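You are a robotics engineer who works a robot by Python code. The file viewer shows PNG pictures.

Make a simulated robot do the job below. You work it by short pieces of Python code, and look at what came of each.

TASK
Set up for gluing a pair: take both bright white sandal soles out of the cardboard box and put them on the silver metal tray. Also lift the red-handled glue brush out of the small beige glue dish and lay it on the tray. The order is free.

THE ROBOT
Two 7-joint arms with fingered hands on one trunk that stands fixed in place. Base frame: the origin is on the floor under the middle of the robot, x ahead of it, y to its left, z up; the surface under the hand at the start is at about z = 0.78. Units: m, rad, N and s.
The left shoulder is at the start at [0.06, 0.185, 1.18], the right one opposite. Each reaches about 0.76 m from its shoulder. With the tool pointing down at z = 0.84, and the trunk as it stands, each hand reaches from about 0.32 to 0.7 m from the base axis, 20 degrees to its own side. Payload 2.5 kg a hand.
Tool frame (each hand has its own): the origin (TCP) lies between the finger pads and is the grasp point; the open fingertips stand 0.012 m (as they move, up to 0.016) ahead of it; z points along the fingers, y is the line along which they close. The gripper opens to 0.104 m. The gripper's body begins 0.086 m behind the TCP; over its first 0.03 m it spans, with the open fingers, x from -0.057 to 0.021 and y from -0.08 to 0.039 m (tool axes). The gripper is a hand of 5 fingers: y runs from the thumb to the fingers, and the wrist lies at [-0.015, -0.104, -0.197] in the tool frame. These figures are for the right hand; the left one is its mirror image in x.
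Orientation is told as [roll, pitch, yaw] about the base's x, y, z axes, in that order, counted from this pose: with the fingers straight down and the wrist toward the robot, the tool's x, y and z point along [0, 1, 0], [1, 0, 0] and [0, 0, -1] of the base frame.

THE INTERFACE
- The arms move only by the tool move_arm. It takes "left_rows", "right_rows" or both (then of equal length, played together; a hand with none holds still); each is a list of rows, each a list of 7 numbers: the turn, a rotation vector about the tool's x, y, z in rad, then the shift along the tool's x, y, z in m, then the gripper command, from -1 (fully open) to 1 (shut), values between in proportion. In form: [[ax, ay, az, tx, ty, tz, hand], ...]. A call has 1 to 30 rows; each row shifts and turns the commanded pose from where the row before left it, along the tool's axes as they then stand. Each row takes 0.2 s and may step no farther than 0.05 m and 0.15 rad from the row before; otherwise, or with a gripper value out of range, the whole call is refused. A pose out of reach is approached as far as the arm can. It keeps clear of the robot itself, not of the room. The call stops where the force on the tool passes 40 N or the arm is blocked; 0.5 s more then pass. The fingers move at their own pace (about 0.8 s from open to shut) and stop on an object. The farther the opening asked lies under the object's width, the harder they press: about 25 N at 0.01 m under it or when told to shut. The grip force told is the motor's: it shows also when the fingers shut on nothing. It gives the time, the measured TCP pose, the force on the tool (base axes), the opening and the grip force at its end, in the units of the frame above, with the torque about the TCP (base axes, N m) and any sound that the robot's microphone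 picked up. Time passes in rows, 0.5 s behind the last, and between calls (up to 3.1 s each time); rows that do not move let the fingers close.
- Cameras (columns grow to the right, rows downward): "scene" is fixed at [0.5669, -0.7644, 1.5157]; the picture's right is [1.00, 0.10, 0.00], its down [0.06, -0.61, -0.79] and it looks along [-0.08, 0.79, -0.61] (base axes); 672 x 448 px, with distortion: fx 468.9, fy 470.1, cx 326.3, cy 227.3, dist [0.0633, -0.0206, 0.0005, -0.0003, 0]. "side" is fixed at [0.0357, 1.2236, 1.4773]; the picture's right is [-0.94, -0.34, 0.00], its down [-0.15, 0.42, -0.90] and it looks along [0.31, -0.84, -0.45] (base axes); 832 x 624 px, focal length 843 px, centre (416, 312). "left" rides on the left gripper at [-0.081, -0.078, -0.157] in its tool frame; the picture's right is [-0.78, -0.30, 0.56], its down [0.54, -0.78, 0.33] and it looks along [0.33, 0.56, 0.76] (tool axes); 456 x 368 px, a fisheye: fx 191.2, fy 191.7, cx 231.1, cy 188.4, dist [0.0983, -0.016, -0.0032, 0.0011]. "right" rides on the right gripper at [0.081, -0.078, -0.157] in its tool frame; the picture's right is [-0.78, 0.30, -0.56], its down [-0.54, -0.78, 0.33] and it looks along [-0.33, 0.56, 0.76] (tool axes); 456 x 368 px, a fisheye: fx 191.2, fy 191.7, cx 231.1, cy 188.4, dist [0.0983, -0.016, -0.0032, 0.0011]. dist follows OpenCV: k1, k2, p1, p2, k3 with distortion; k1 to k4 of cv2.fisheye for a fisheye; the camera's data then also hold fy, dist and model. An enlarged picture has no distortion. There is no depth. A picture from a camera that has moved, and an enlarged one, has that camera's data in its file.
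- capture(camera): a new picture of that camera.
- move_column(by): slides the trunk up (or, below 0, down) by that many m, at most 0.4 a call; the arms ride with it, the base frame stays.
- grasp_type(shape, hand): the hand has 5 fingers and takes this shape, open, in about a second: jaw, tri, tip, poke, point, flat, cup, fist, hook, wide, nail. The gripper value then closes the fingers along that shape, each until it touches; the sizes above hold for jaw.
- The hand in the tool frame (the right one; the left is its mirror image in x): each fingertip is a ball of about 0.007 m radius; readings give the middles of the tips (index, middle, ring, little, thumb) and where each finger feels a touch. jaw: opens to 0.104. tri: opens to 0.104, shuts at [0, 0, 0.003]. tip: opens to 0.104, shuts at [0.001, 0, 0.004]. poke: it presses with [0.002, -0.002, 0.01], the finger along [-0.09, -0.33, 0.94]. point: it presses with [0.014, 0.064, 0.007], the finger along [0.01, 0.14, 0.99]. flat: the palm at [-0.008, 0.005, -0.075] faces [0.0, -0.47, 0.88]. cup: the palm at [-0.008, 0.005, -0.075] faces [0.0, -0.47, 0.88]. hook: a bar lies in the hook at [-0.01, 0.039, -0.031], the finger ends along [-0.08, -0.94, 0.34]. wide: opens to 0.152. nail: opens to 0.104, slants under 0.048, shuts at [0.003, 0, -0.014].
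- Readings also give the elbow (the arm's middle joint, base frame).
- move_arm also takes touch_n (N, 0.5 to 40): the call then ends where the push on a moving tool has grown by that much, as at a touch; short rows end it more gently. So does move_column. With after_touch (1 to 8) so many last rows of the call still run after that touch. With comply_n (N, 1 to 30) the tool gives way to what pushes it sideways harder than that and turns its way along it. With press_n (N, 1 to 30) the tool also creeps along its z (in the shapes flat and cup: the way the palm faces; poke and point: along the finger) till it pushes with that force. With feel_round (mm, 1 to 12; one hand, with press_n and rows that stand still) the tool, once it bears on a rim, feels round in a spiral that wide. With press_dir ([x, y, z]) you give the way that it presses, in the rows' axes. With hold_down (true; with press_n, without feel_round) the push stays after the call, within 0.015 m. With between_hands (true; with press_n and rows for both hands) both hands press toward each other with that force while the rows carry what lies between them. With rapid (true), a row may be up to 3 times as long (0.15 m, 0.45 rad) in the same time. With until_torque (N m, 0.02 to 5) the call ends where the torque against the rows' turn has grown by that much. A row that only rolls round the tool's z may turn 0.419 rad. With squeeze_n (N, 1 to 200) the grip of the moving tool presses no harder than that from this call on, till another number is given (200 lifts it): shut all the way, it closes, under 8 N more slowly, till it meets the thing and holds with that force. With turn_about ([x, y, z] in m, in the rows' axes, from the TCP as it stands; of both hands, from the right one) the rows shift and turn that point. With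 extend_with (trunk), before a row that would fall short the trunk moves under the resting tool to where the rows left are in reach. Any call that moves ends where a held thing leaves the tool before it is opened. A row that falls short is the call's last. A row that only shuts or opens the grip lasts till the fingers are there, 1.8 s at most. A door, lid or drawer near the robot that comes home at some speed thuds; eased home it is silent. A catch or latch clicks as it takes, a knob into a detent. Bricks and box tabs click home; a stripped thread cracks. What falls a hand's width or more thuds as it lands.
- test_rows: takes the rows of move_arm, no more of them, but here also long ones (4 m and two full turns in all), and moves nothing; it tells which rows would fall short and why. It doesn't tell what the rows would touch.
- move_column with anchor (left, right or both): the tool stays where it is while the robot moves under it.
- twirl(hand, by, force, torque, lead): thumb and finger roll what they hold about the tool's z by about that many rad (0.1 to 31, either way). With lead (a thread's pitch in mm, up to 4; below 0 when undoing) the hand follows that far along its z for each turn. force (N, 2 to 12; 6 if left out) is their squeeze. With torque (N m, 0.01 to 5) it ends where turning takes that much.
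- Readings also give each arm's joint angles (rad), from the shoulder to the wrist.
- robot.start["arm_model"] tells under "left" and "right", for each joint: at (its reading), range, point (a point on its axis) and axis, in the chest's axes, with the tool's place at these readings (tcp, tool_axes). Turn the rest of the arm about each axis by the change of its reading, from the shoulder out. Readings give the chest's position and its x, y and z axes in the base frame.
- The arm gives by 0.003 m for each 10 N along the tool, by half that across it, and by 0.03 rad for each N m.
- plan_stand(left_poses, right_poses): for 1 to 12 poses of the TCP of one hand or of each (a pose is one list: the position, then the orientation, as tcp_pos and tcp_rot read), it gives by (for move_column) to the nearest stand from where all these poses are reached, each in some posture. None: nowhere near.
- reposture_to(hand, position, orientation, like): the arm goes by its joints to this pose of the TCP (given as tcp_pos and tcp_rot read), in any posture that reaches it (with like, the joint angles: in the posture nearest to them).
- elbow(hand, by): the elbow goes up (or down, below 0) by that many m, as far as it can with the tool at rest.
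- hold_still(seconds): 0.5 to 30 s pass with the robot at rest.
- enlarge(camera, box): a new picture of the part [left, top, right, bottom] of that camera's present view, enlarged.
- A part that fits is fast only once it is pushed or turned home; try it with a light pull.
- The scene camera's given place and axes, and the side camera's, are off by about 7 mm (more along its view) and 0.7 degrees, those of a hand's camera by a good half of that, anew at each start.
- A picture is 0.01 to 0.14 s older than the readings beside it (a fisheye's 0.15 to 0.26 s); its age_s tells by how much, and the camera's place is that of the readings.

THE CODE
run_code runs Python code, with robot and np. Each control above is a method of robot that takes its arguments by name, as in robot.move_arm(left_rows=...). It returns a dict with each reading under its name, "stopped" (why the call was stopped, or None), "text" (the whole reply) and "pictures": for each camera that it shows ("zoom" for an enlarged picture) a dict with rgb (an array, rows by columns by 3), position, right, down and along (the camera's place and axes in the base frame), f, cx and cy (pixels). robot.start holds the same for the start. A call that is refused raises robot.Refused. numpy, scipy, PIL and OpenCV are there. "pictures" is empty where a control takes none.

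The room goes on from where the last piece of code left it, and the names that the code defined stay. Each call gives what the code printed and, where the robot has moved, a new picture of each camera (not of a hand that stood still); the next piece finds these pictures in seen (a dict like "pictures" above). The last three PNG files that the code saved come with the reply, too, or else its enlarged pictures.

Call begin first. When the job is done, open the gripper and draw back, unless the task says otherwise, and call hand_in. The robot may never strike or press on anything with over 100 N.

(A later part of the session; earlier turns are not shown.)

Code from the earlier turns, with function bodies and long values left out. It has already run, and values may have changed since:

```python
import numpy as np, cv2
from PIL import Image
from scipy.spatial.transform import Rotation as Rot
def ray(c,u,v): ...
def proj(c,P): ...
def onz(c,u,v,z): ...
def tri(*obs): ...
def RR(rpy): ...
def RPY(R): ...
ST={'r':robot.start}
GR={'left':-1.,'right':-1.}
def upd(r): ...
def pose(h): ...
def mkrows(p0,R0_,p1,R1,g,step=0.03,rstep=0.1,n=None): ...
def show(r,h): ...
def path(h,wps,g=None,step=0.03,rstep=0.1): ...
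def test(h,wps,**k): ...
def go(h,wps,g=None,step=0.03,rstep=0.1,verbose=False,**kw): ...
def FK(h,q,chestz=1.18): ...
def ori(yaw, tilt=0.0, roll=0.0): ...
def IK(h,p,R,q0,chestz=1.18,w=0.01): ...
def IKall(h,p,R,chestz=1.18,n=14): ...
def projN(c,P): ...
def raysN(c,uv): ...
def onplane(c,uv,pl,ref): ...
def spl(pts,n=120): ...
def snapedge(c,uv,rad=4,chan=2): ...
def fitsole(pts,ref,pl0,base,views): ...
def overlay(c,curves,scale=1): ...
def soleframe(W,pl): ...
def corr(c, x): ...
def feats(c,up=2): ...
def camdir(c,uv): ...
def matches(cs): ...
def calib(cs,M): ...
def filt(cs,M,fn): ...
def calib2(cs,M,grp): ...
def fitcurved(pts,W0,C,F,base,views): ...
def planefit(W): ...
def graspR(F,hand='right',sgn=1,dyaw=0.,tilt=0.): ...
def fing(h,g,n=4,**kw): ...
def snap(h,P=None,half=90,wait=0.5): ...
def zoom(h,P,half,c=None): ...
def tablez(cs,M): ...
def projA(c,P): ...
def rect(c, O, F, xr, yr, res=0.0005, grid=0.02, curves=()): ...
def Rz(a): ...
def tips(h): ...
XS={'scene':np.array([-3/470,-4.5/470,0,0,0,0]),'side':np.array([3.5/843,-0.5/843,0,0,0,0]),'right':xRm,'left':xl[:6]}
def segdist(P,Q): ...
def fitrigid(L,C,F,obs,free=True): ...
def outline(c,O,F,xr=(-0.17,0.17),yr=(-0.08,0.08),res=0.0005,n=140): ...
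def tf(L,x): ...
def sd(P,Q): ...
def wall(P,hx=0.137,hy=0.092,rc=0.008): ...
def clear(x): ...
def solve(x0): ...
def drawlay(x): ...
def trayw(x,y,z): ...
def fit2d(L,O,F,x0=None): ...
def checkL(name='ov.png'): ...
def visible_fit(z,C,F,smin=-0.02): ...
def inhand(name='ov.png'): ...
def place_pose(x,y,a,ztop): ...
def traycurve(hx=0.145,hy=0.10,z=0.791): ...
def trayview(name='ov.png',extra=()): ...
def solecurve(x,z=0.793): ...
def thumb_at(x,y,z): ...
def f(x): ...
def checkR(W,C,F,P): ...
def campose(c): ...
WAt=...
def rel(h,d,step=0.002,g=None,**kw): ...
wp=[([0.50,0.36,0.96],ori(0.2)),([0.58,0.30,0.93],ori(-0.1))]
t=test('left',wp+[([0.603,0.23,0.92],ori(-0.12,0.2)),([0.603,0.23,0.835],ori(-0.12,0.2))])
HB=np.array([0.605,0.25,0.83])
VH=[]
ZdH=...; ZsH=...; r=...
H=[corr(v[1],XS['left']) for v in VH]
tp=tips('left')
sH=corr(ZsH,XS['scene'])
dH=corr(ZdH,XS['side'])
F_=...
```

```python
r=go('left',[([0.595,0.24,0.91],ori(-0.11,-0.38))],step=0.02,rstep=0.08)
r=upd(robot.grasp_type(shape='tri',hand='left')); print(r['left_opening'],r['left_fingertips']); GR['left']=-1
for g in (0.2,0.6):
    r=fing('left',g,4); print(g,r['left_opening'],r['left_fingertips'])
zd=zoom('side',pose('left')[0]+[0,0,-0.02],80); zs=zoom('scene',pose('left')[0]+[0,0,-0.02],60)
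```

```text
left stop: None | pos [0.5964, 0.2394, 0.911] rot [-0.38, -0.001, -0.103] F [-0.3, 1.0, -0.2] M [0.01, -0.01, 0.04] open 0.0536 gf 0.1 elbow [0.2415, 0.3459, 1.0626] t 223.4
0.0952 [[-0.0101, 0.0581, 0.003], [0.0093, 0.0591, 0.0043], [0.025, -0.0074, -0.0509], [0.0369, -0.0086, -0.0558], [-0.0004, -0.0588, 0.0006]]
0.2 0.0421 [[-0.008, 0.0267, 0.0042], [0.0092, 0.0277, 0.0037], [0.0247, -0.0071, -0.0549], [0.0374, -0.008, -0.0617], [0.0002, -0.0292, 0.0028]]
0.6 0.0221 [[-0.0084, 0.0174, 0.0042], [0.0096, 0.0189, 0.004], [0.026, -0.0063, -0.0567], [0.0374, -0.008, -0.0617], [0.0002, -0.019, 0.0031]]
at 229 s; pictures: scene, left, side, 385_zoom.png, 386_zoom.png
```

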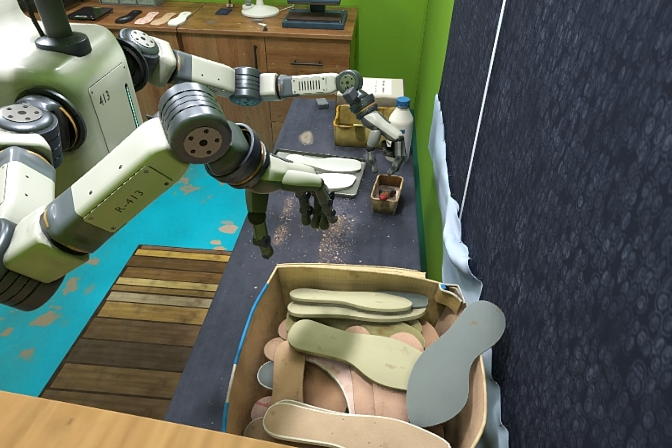

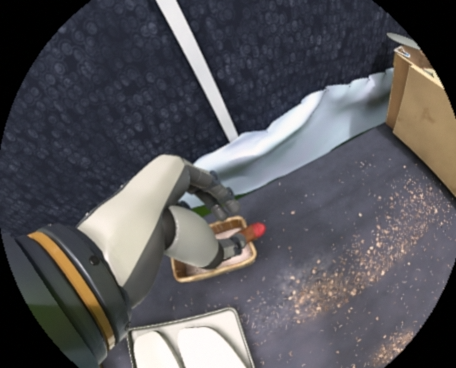

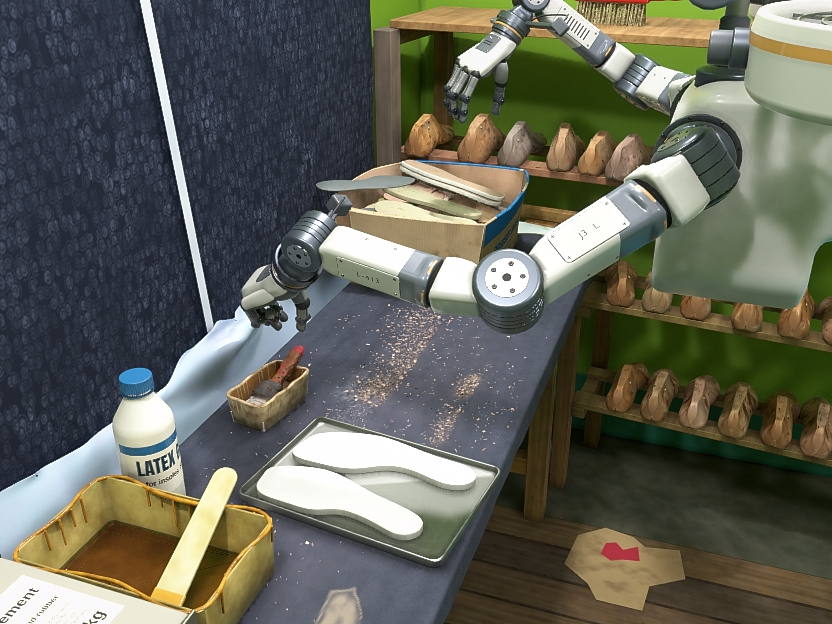

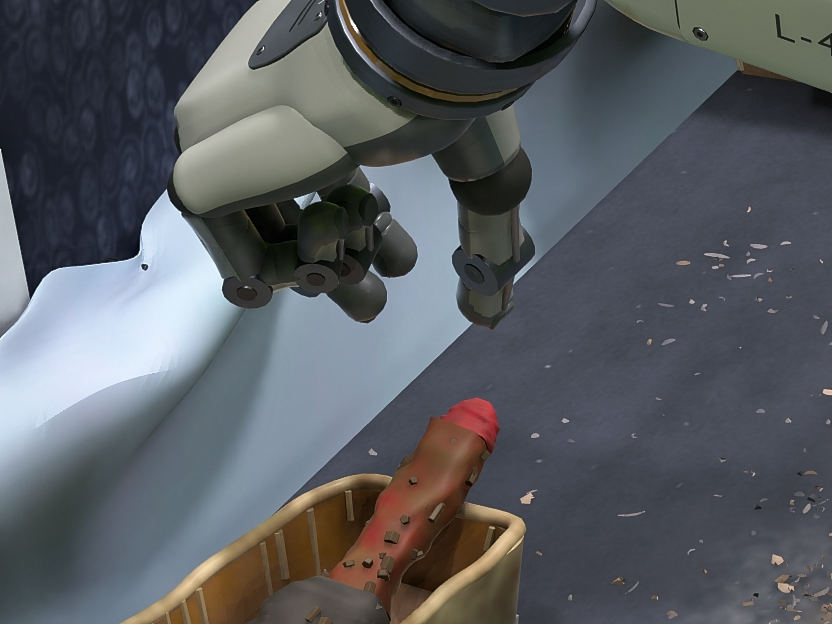

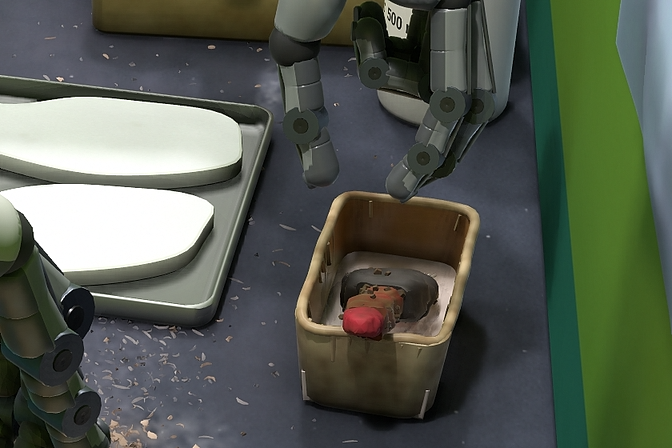

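```python
B0=np.array([0.5978,0.2124,0.8495]); bax=np.array([0.10,0.90,-0.425]); bax/=np.linalg.norm(bax)
by=np.cross(bax,[0,0,1]); by/=np.linalg.norm(by); RG=np.c_[bax,by,np.cross(bax,by)]@Rot.from_rotvec([0,0.03,0]).as_matrix(); print(RPY(RG))
GH=B0+bax*0.016-RG[:,2]*(0.0035+0.001)
print(test('left',[(GH-RG[:,2]*0.025,RG),(GH,RG),(GH+[0,0,0.1],RG)]))
r=fing('left',0.28,2)
r=go('left',[(GH-RG[:,2]*0.045,RG),(GH-RG[:,2]*0.02,RG)],step=0.01)
AX=np.array([B0+bax*t for t in np.arange(-0.006,0.13,0.004)])
def checkH():
    c,z=snap('left',GH,42); zs=zoom('scene',GH+[0,0.01,0.005],56); zd=zoom('side',GH+[0,0.01,0.01],70)
    cs=[corr(z,XS['left']),corr(zs,XS['scene']),corr(zd,XS['side'])]
    tp=tips('left')[[0,1,4]]; dd=(GH-pose('left')[0])@RG[:,2]
    for n,cc,s in zip(('ov.png','ov2.png','ov3.png'),cs,(2,1,1)):
        Image.fromarray(overlay(cc,[(AX,(255,255,0)),(tp,(0,255,0)),(tp+RG[:,2]*dd,(0,255,255))],s)).save(n)
    print((tp-B0)@RG); return cs
cs=checkH()
```

```text
[-0.4088  0.     -0.1107]
every row is in reach
left fingertips at the last pose, as now bent (base frame): [[0.615, 0.218, 0.946], [0.618, 0.234, 0.939], [0.598, 0.275, 0.988], [0.598, 0.288, 0.989], [0.581, 0.23, 0.944]]
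left stop: None | pos [0.6002, 0.2383, 0.864] rot [-0.408, 0.002, -0.11] F [-0.8, 0.0, 1.0] M [0.02, 0.02, -0.04] open 0.0371 gf 0.0 elbow [0.2452, 0.3276, 1.0476] t 231.4
[[ 0.0096  0.0236 -0.0207]
 [ 0.0264  0.0255 -0.0187]
 [ 0.0179 -0.0258 -0.0203]]
at 232 s; pictures: scene, left, side, ov.png, ov2.png, ov3.png
```

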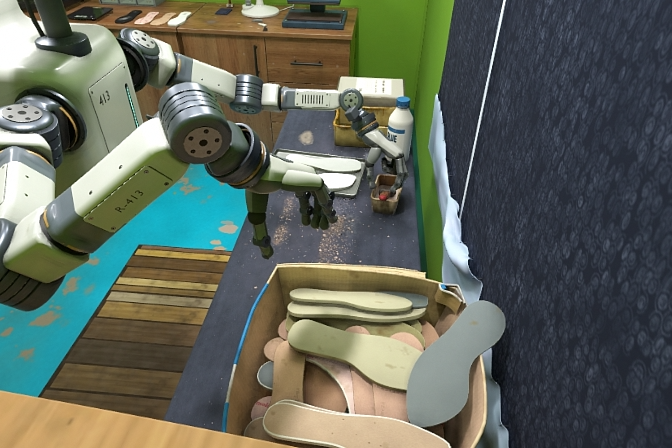

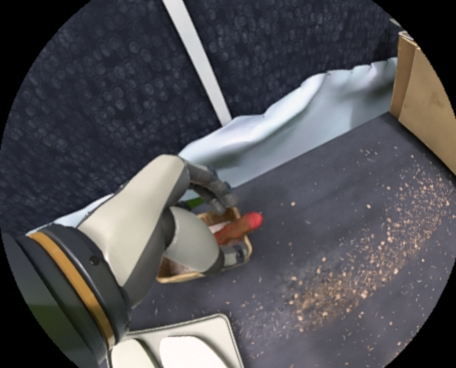

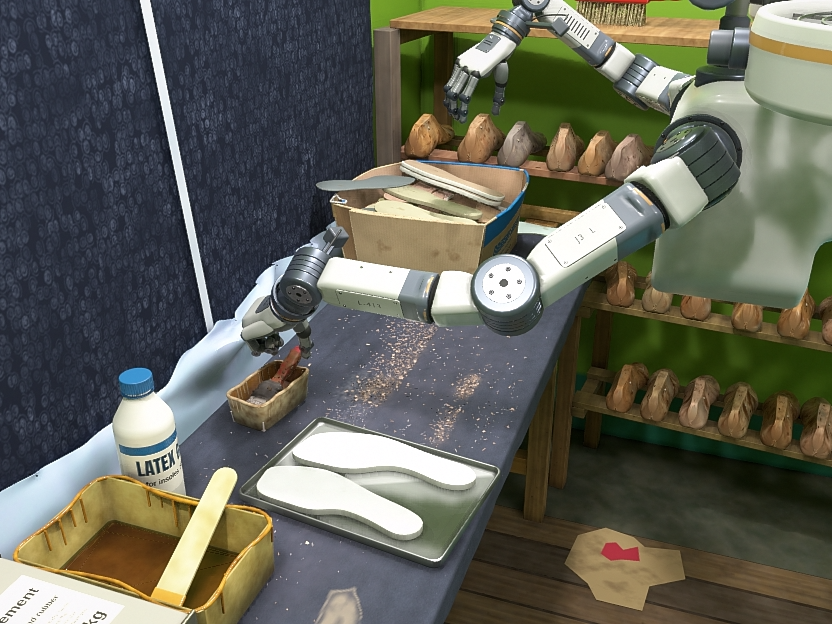

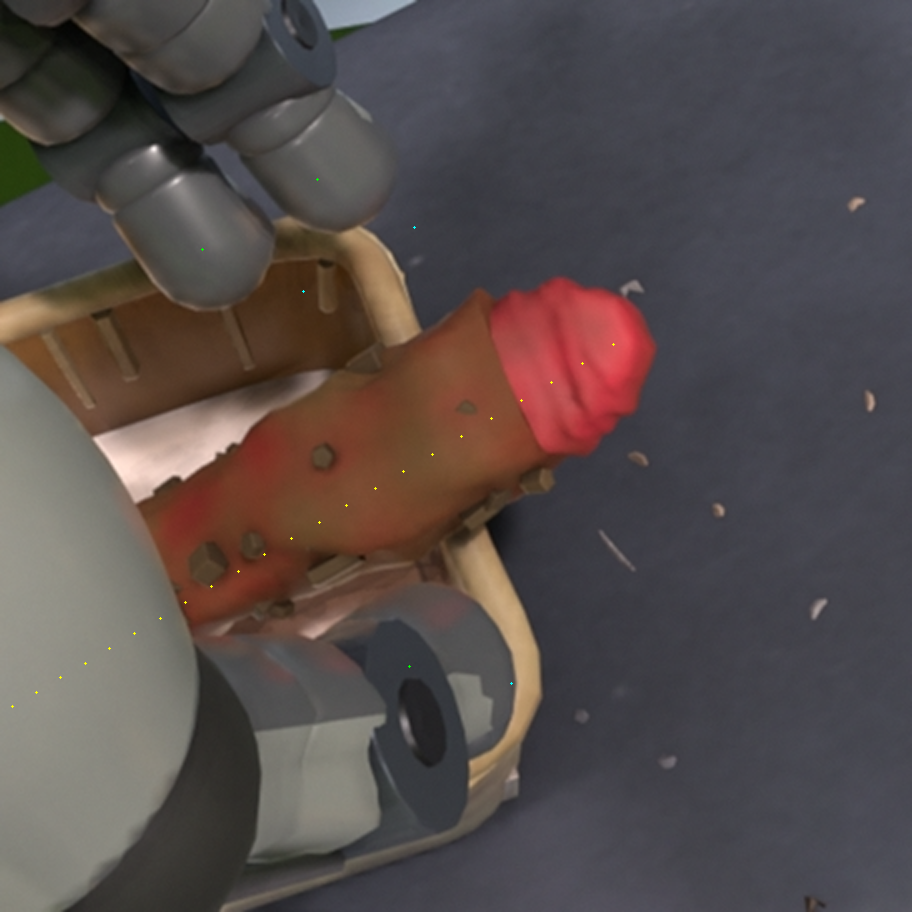

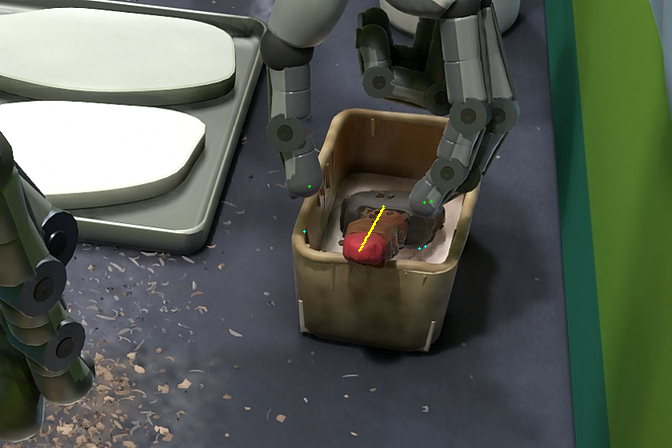

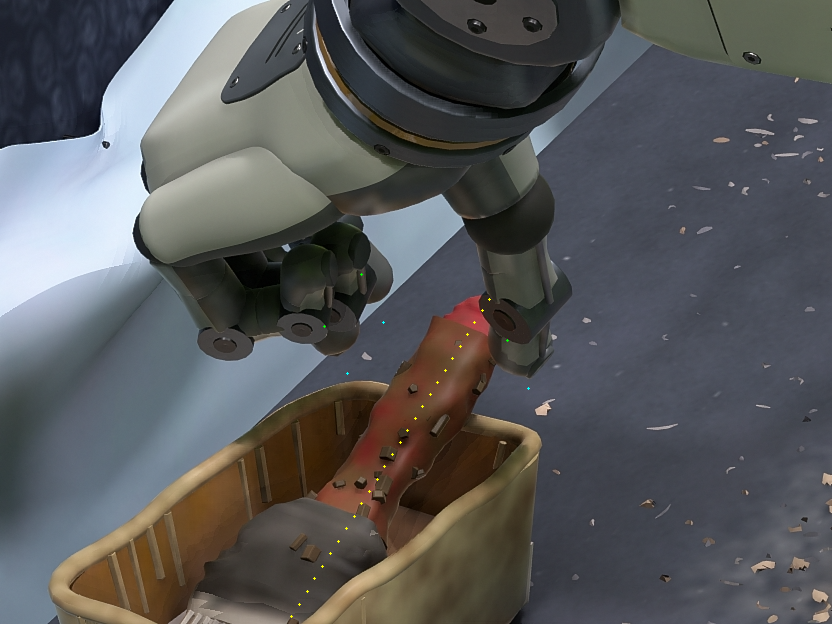

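```python
r=rel('left',RG[:,1]*0.0025+RG[:,2]*0.010-RG[:,0]*0.001,0.003,touch_n=2.2); print(r.get('left_touch'))
for i in range(7):
    d=((tips('left')[[0,1,4]]-B0)@RG)[:,2].mean()
    if r.get('left_touch') or d>-0.0012: break
    r=rel('left',RG[:,2]*min(0.002,-d-0.0005),0.002,touch_n=2.0); print(d,r.get('left_touch'))
cs=checkH()
```

```text
left stop: None | pos [0.6028, 0.2315, 0.8547] rot [-0.408, 0.002, -0.11] F [0.5, 0.7, 0.3] M [-0.02, 0.0, 0.01] open 0.0371 gf 0.1 elbow [0.2489, 0.3249, 1.0462] t 233.2
None
left stop: None | pos [0.6011, 0.23, 0.854] rot [-0.408, 0.002, -0.11] F [-0.1, 0.1, 0.9] M [-0.04, -0.01, 0.04] open 0.0371 gf 0.2 elbow [0.2475, 0.3214, 1.0425] t 233.9
-0.008857381069451784 None
left stop: None | pos [0.6017, 0.2301, 0.8525] rot [-0.408, 0.0, -0.11] F [0.2, 0.9, 0.7] M [-0.01, 0.01, 0.01] open 0.0371 gf 0.1 elbow [0.2496, 0.3233, 1.044] t 234.4
-0.00754780135368234 None
left stop: None | pos [0.6036, 0.2306, 0.8518] rot [-0.408, 0.002, -0.11] F [-0.5, 0.2, -0.2] M [-0.04, 0.01, 0.0] open 0.0371 gf 0.1 elbow [0.2496, 0.3233, 1.044] t 234.9
-0.006252427761201765 None
left stop: None | pos [0.6027, 0.2291, 0.8497] rot [-0.408, 0.002, -0.11] F [0.3, -0.4, 0.4] M [0.0, 0.01, 0.03] open 0.0371 gf 0.0 elbow [0.2476, 0.3216, 1.0438] t 235.4
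-0.005875900201914489 None
left stop: None | pos [0.6021, 0.2283, 0.8475] rot [-0.408, 0.0, -0.11] F [0.2, -0.5, -0.8] M [0.05, 0.03, 0.04] open 0.0371 gf 0.0 elbow [0.2494, 0.3212, 1.0409] t 236.0
-0.0033168102857020327 None
[[ 0.0075  0.0265 -0.0017]
 [ 0.0243  0.0284  0.0003]
 [ 0.0158 -0.0229 -0.0015]]
at 237 s; pictures: scene, left, side, ov.png, ov2.png, ov3.png
```

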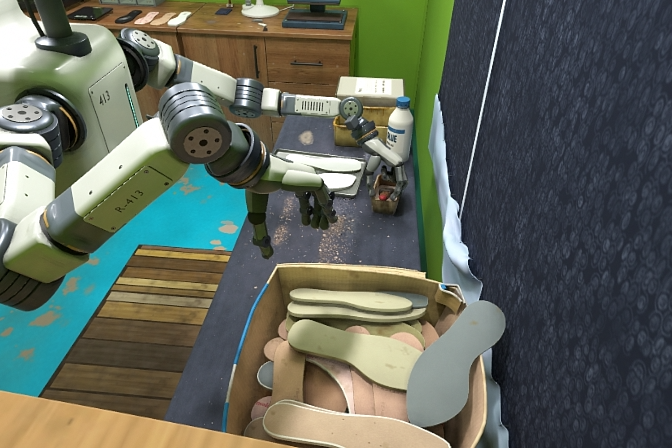

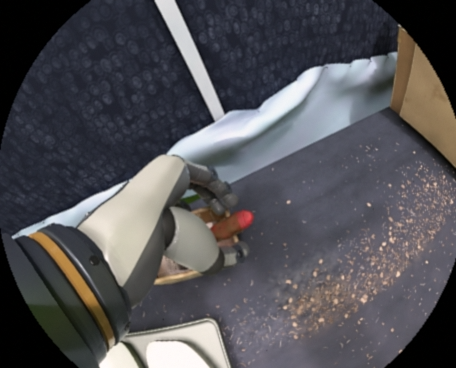

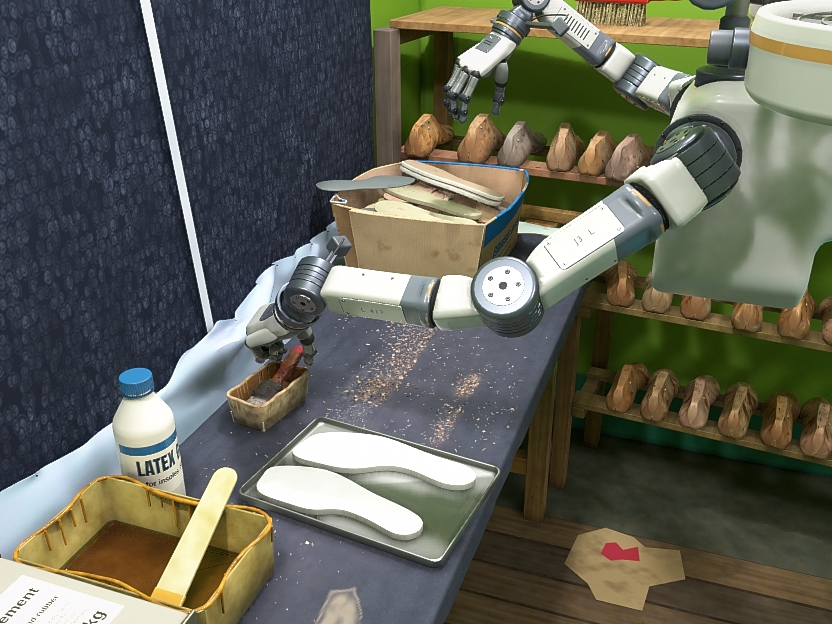

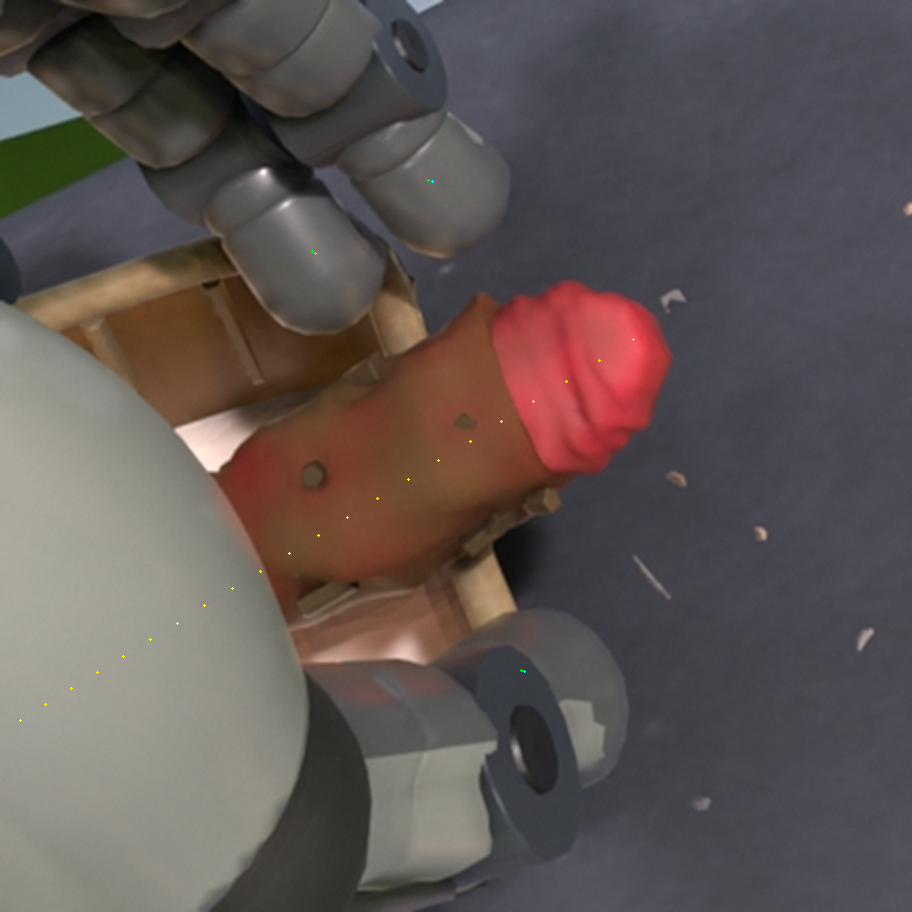

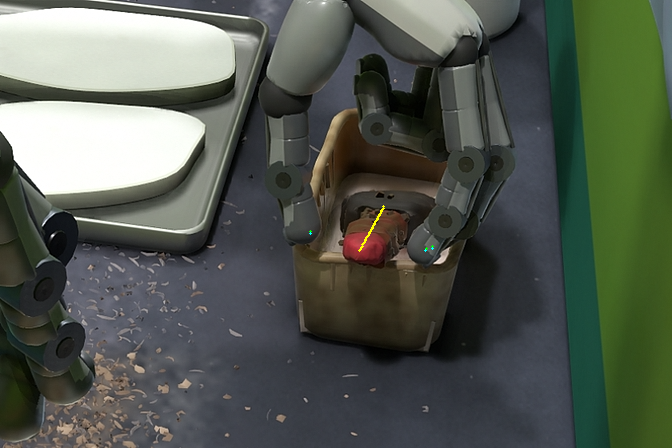

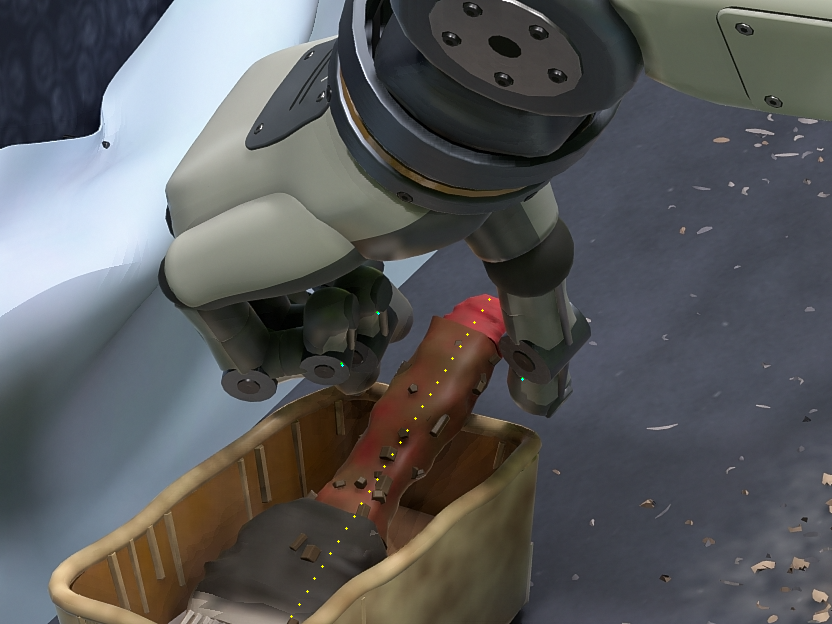

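```python
r=fing('left',0.45,2,squeeze_n=12); print(r['left_opening'],r.get('left_touch'))
r=fing('left',1.0,4,squeeze_n=12); show(r,'left'); print(r['left_fingertips'],r.get('left_touch'))
cs=checkH()
```

```text
0.03 None
left stop: None | pos [0.6011, 0.2278, 0.8482] rot [-0.408, 0.0, -0.11] F [0.4, 0.2, 1.6] M [0.04, -0.01, 0.0] open 0.0148 gf 10.0 elbow [0.2494, 0.3212, 1.0409] t 239.4
[[-0.0093, 0.0128, 0.0042], [0.0092, 0.0144, 0.0049], [0.0234, -0.0071, -0.0615], [0.036, -0.0056, -0.0667], [0.0001, -0.0159, 0.0029]] [[-0.0077, 0.0069, 0.0045], [0.0088, 0.0094, 0.0061], None, None, [-0.0001, -0.0105, 0.0045]]
[[ 0.0057  0.0143 -0.0008]
 [ 0.0242  0.0159 -0.0002]
 [ 0.0157 -0.0135 -0.0028]]
at 240 s; pictures: scene, left, side, ov.png, ov2.png, ov3.png
```

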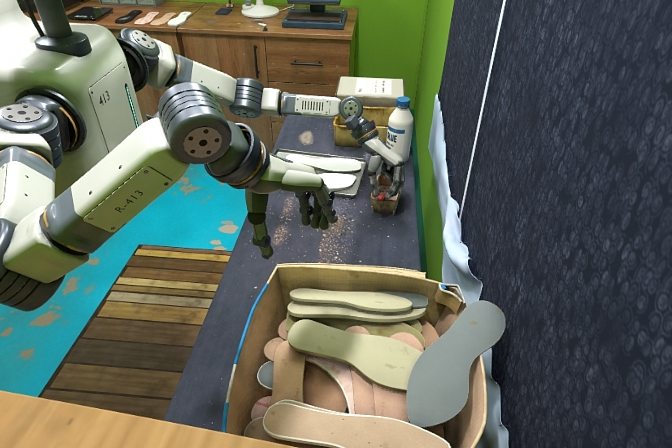

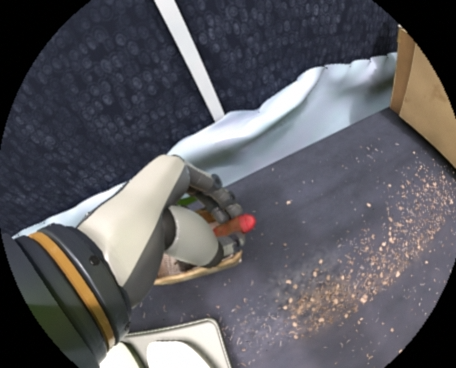

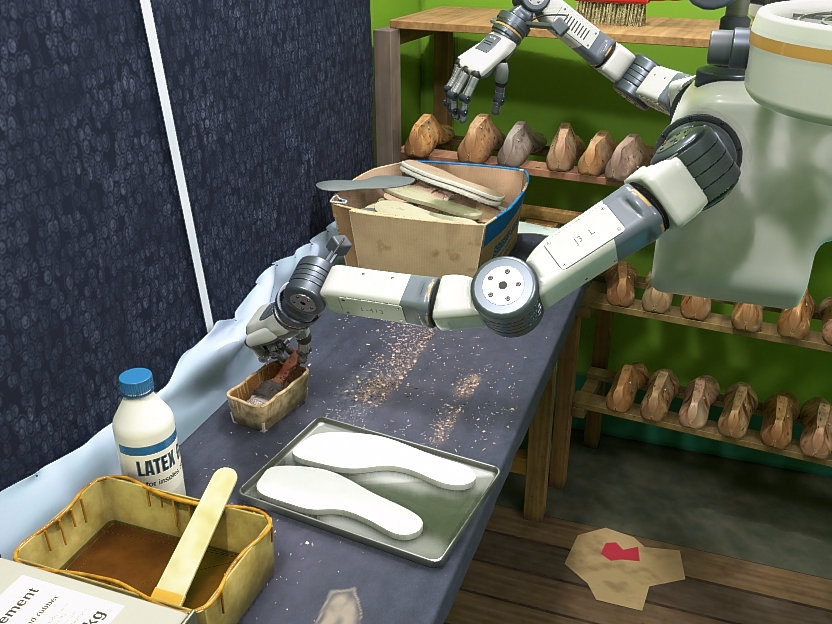

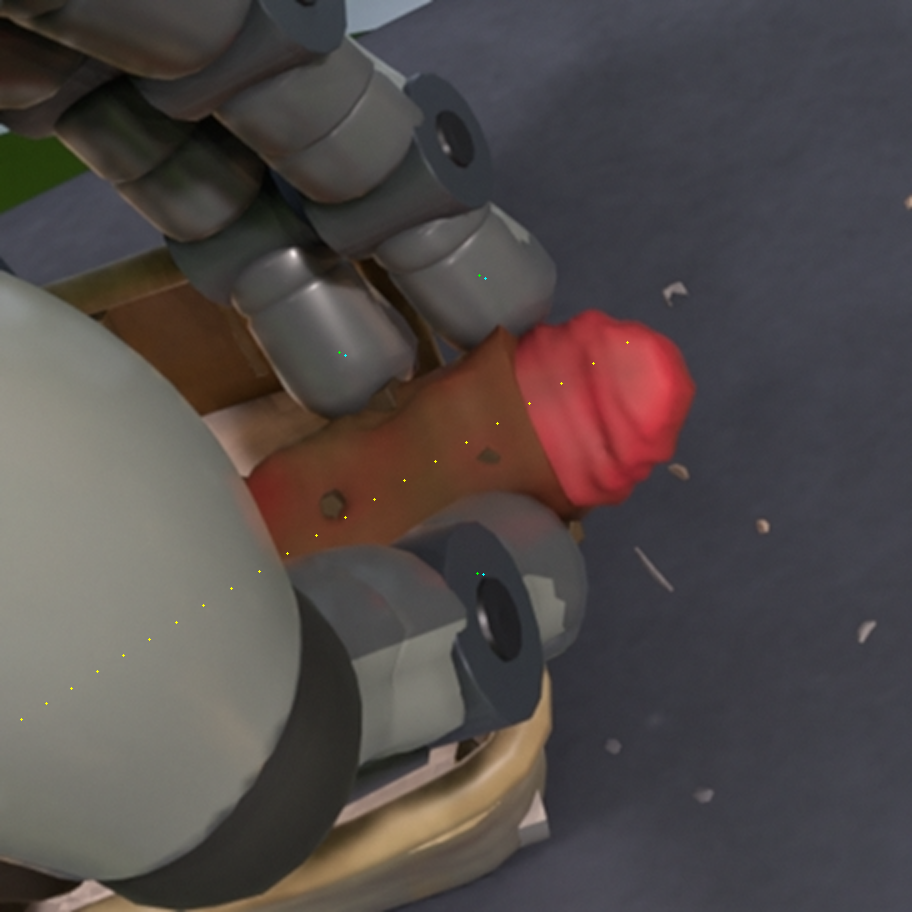

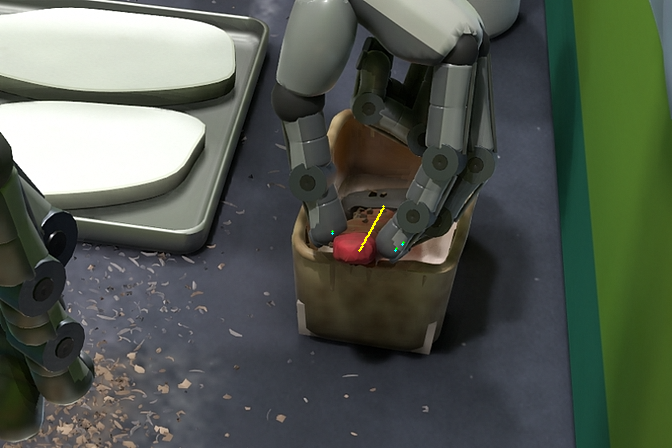

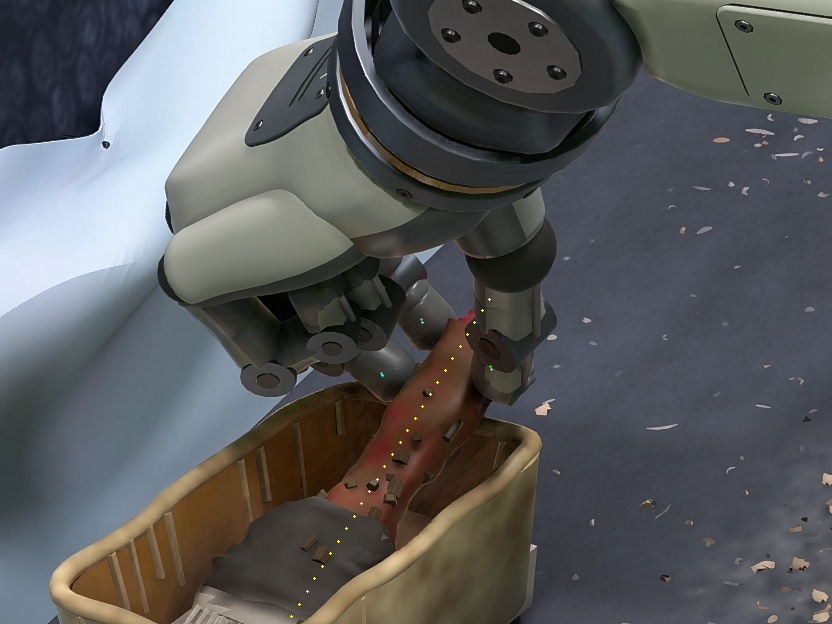

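```python
r=rel('left',[0.002,0,0.02],0.0025); print(r['left_fingertips'],r.get('left_touch'))
c,z=snap('left',GH+[0,0.03,0.01],70,wait=1.0); print(ST['r'].get('left_mean force'))
zs=zoom('scene',GH+[0,0.01,0.005],56); zd=zoom('side',GH+[0,0.04,0.0],70)
```

```text
left stop: stopped in row 7 (left hand): the held thing left the tool; the commanded pose is now the measured one | pos [0.6021, 0.2279, 0.8579] rot [-0.406, 0.004, -0.111] F [-1.0, 0.0, 0.1] M [0.0, 0.0, 0.0] open 0.0087 gf 10.9 elbow [0.2509, 0.3261, 1.0475] t 241.7
[[-0.0083, 0.0059, 0.0016], [0.0092, 0.0062, 0.0013], [0.0242, -0.0064, -0.0629], [0.0369, -0.0064, -0.0678], [0.0, -0.0036, -0.0005]] None
[0.24, 0.67, 1.53]
at 243 s; pictures: scene, left, side, 420_zoom.png, 421_zoom.png, 422_zoom.png
```

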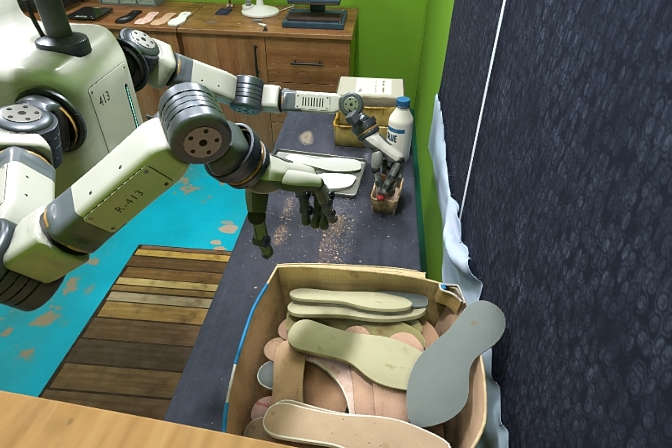

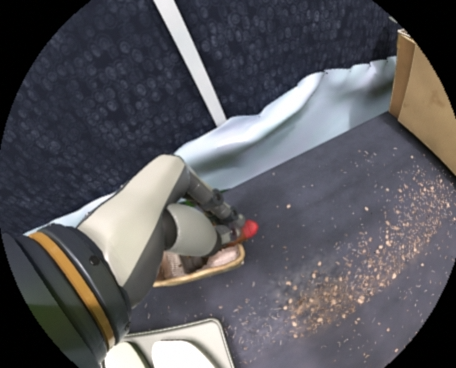

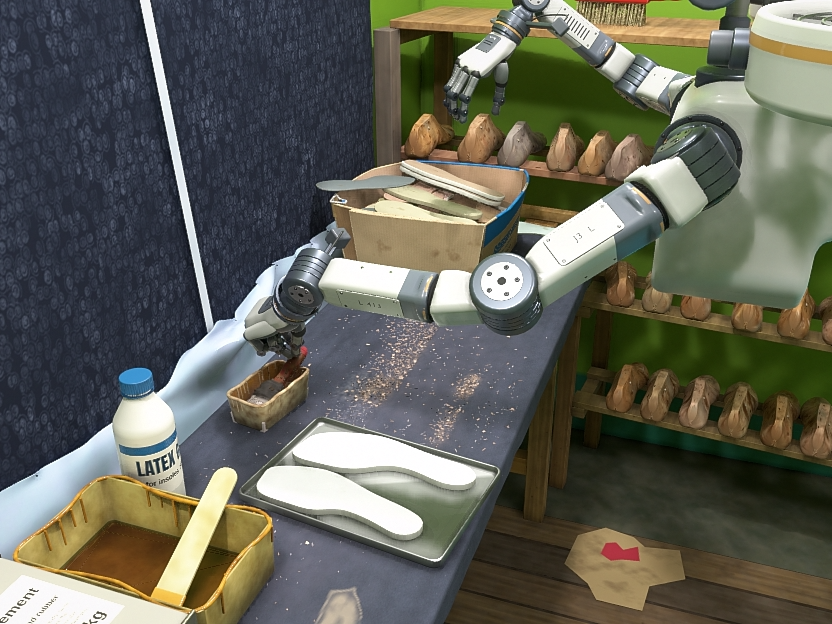

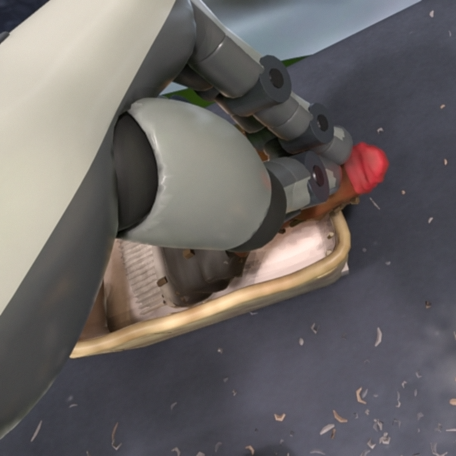

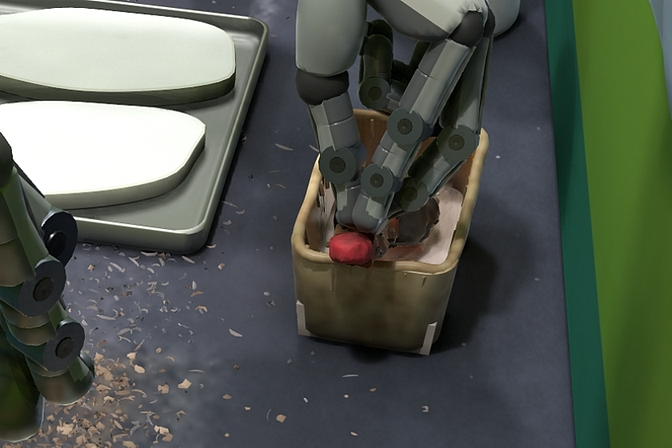

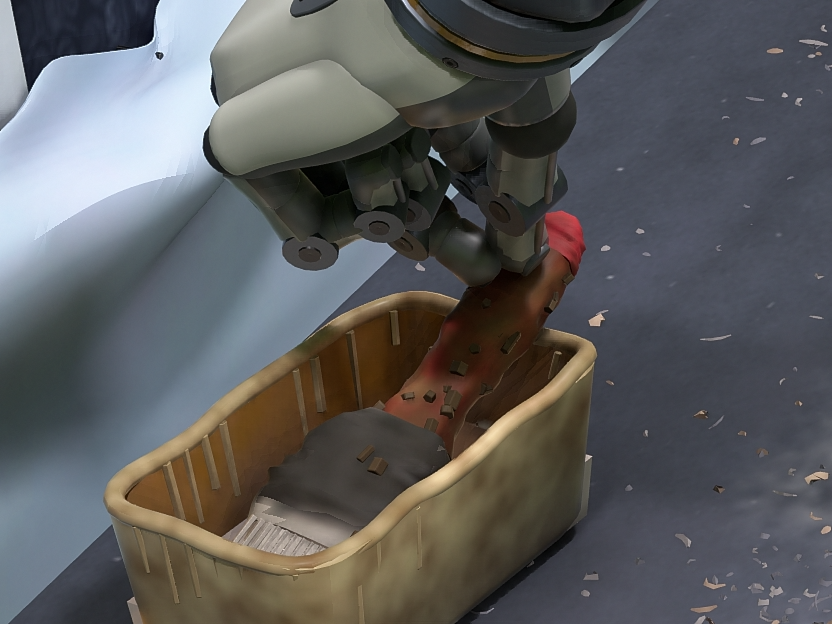

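```python
r=rel('left',[0,0.005,0.025],0.005,g=0.9)
r=fing('left',0.28,3)
VH=[]
for w in [([0.59,0.29,0.91],ori(-0.1,-0.3)),([0.60,0.26,0.90],ori(-0.45,0.1)),([0.59,0.26,0.89],ori(0.25,-0.1))]:
    r=go('left',[w],step=0.02); VH.append(snap('left',[0.60,0.245,0.835],45))
ZsH=zoom('scene',HB+[0.01,0.02,0],56); ZdH=zoom('side',HB+[0,0.02,0.01],70)
Image.fromarray(np.hstack([v[1]['rgb'] for v in VH])).save('ov.png');Image.fromarray(ZsH['rgb']).save('ov2.png');Image.fromarray(ZdH['rgb']).save('ov3.png')
```

```text
left stop: None | pos [0.6026, 0.2333, 0.8851] rot [-0.407, 0.001, -0.111] F [-0.2, -0.2, -0.1] M [0.0, -0.02, 0.03] open 0.0057 gf 0.0 elbow [0.2474, 0.3346, 1.0548] t 244.8
left stop: None | pos [0.5896, 0.2911, 0.9085] rot [-0.301, 0.002, -0.102] F [0.5, 0.3, 0.4] M [0.01, -0.04, 0.0] open 0.0381 gf 0.0 elbow [0.2354, 0.358, 1.0718] t 247.2
left stop: None | pos [0.6012, 0.2581, 0.9006] rot [0.105, -0.001, -0.446] F [-0.8, 1.2, -0.8] M [-0.01, -0.02, -0.01] open 0.0381 gf 0.0 elbow [0.2498, 0.349, 1.0731] t 249.3
left stop: None | pos [0.5892, 0.2605, 0.8915] rot [-0.102, 0.0, 0.245] F [0.6, -0.7, 0.2] M [0.01, 0.01, 0.01] open 0.0381 gf 0.1 elbow [0.2331, 0.3497, 1.0533] t 251.7
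at 252 s; pictures: scene, left, side, ov.png, ov2.png, ov3.png
```

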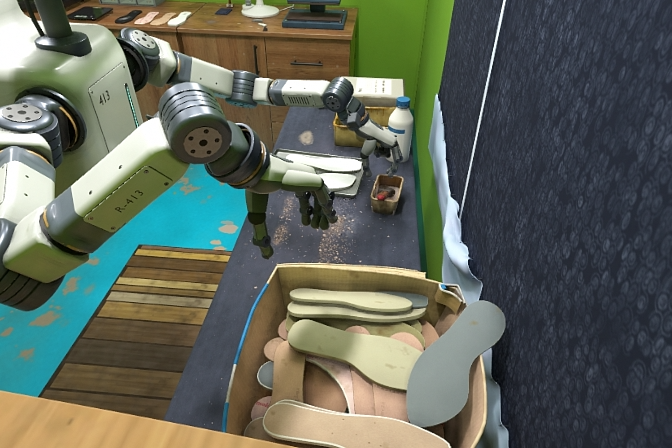

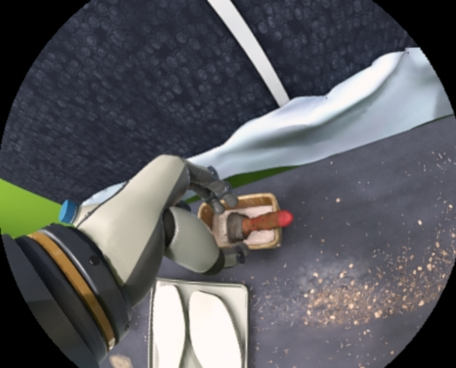

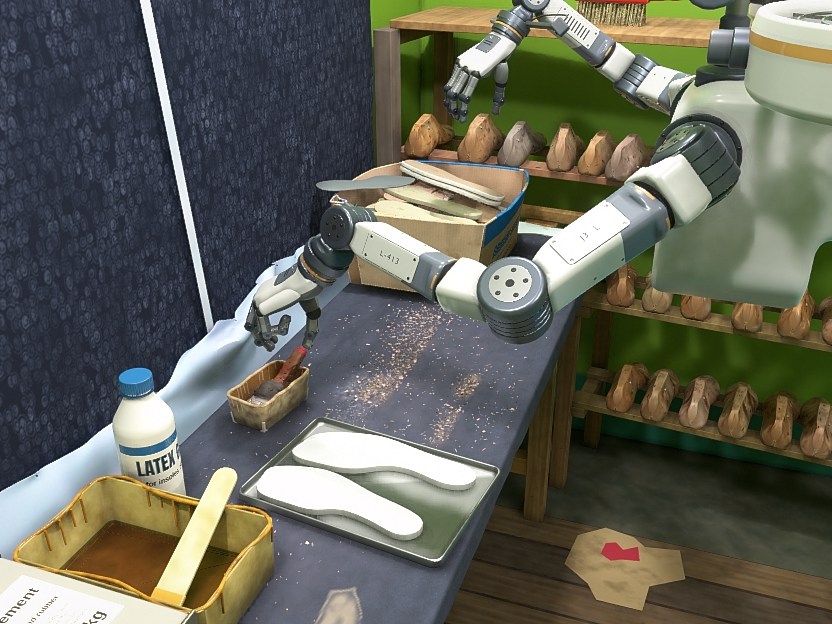

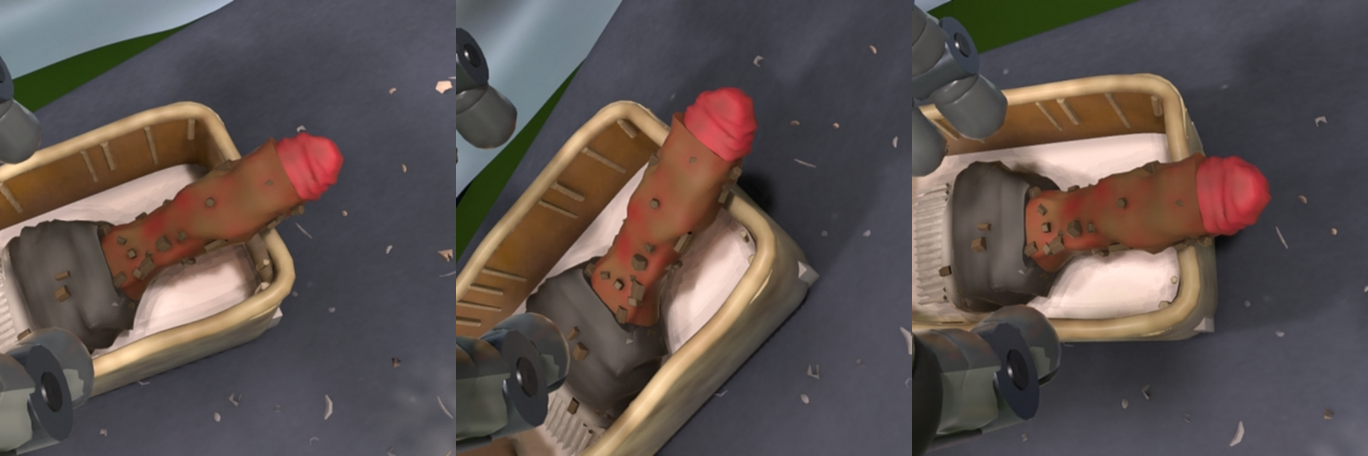

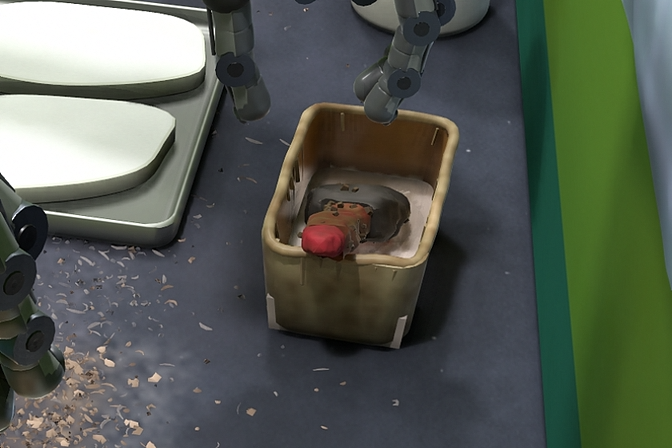

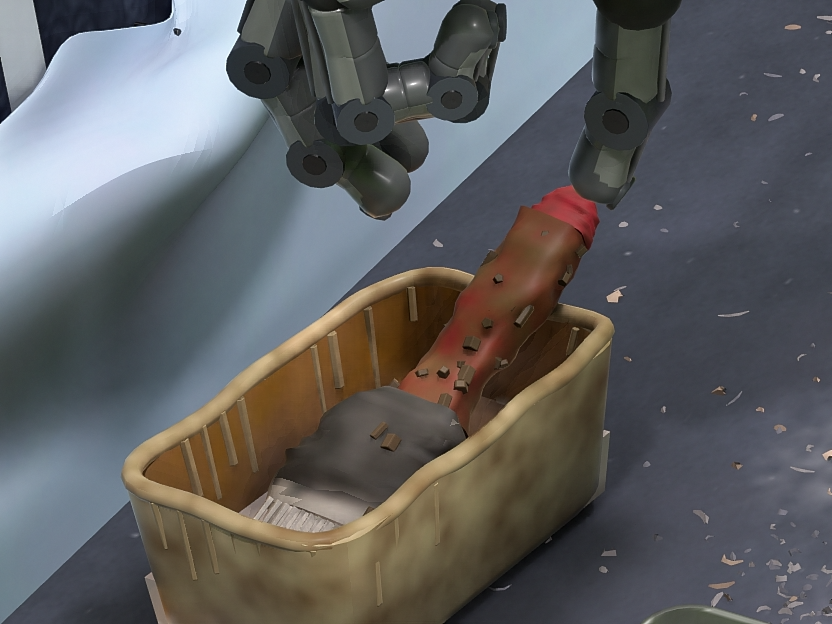

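```python
H=[corr(v[1],XS['left']) for v in VH]; sH=corr(ZsH,XS['scene']); dH=corr(ZdH,XS['side'])
tp=tips('left'); print('scene tips',[proj(sH,t).round() for t in tp[[0,1,4]]]); print('side tips',[proj(dH,t).round() for t in tp[[0,1,4]]])
F_={'chip0':[(270,183),(237,159),(266,202),(545,233)],'chip1':[(210,202),(199,203),(210,202),(498,279)],'chip3':[(164,244),(184,263),(164,228),(471,344)],'head':[(62,293),(123,352),(67,244),(391,442)],'cap':[(311,166),(266,122),(322,195),(570,212)]}
PT={}
for k,v in F_.items():
    p3,e3=tri(*[(c,*u) for c,u in zip(H,v[:3])]); PT[k]=p3
    print(k,p3,e3,'side px',proj(dH,p3).round(),v[3],'scene px',proj(sH,p3).round())
# rim: rectangle at height z, fitted to centre-line points in several views
rimpts=[(H[0],[(20,168),(80,146),(140,118)],'far'),(H[0],[(218,132),(233,158),(278,250)],'end'),(H[0],[(150,350),(220,324),(260,303)],'near'),
(H[1],[(40,232),(80,190),(130,135)],'far'),(H[1],[(200,128),(285,205),(300,222)],'end'),(H[1],[(290,290),(240,340),(190,400)],'near'),
(H[2],[(110,95),(170,86),(220,81)],'far'),(H[2],[(266,115),(272,145),(284,265),(284,290)],'end'),(H[2],[(170,329),(230,327)],'near')]
for zz in (0.824,0.827,0.830,0.833):
    out={}
    for c,ps,k in rimpts: out.setdefault(k,[]).extend([onz(c,u,v,zz) for u,v in ps])
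    res=[]
    for k,P in out.items():
        P=np.array(P)[:,:2]; m=P.mean(0); u,s,vt=np.linalg.svd(P-m); res.append((k,m.round(4),vt[0].round(2),round(s[1]/np.sqrt(len(P)),5)))
    print(zz,res)
```

```text
scene tips [array([383., 108.]), array([377.,  89.]), array([255., 108.])]
side tips [array([390., 137.]), array([366., 174.]), array([591., 166.])]
chip0 [0.5954 0.2252 0.8467] [0.0006 0.0008 0.0008] side px [536. 237.] (545, 233) scene px [325. 230.]
chip1 [0.6014 0.2411 0.8395] [0.0005 0.0009 0.0006] side px [488. 286.] (498, 279) scene px [338. 224.]
chip3 [0.6007 0.2583 0.8296] [0.0006 0.0012 0.0008] side px [461. 352.] (471, 344) scene px [336. 221.]
head [0.6061 0.2927 0.8201] [0.0005 0.0011 0.0007] side px [379. 447.] (391, 442) scene px [347. 196.]
cap [0.5948 0.2129 0.8448] [0.0006 0.0013 0.001 ] side px [560. 222.] (570, 212) scene px [323. 250.]
0.824 [('far', array([0.6458, 0.2603]), array([-0.17, -0.99]), np.float64(0.00072)), ('end', array([0.6032, 0.228 ]), array([-0.99,  0.12]), np.float64(0.00086)), ('near', array([0.5758, 0.2606]), array([-0.13, -0.99]), np.float64(0.0006))]
0.827 [('far', array([0.644 , 0.2597]), array([-0.16, -0.99]), np.float64(0.0008)), ('end', array([0.602 , 0.2278]), array([-0.99,  0.12]), np.float64(0.00091)), ('near', array([0.575 , 0.2601]), array([-0.12, -0.99]), np.float64(0.00052))]
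0.83 [('far', array([0.6423, 0.2591]), array([-0.16, -0.99]), np.float64(0.00095)), ('end', array([0.6008, 0.2276]), array([-0.99,  0.12]), np.float64(0.00115)), ('near', array([0.5741, 0.2595]), array([-0.12, -0.99]), np.float64(0.00053))]
0.833 [('far', array([0.6405, 0.2586]), array([-0.15, -0.99]), np.float64(0.00114)), ('end', array([0.5996, 0.2274]), array([-0.99,  0.11]), np.float64(0.00149)), ('near', array([0.5732, 0.259 ]), array([-0.11, -0.99]), np.float64(0.00062))]
at 252 s; pictures: none, as the robot has not moved
```

```python
B0=np.array([0.5955,0.2124,0.8465]); sl=0.44; yw=0.13
bax=np.array([np.sin(yw)*np.cos(sl),np.cos(yw)*np.cos(sl),-np.sin(sl)])
by=np.cross(bax,[0,0,1]); by/=np.linalg.norm(by); FH=np.c_[bax,by,np.cross(bax,by)]
RG=FH@Rot.from_rotvec([0.05,0,0]).as_matrix(); print(RPY(RG))
GH=B0+bax*0.0205-FH[:,2]*0.0035+by*0.001
AX=np.array([B0+bax*t for t in np.arange(-0.006,0.13,0.004)])
r=go('left',[(GH-RG[:,2]*0.05,RG)],g=0.34,step=0.015)
r=go('left',[(GH-RG[:,2]*0.014,RG)],step=0.008); print(r['left_opening'])
cs=checkH()
```

```text
[-0.4405  0.0452 -0.1513]
left stop: None | pos [0.6053, 0.2527, 0.8843] rot [-0.441, 0.044, -0.146] F [0.1, -0.9, -0.6] M [0.0, 0.01, 0.0] open 0.033 gf 0.0 elbow [0.267, 0.322, 1.0704] t 253.8
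left stop: None | pos [0.5998, 0.2389, 0.8535] rot [-0.435, 0.044, -0.153] F [0.3, -0.5, -0.3] M [0.02, -0.04, -0.02] open 0.033 gf 0.0 elbow [0.2646, 0.3162, 1.0558] t 255.1
0.033
[[ 0.0124  0.0257 -0.014 ]
 [ 0.0309  0.0235 -0.0142]
 [ 0.0207 -0.0257 -0.0146]]
at 256 s; pictures: scene, left, side, ov.png, ov2.png, ov3.png
```

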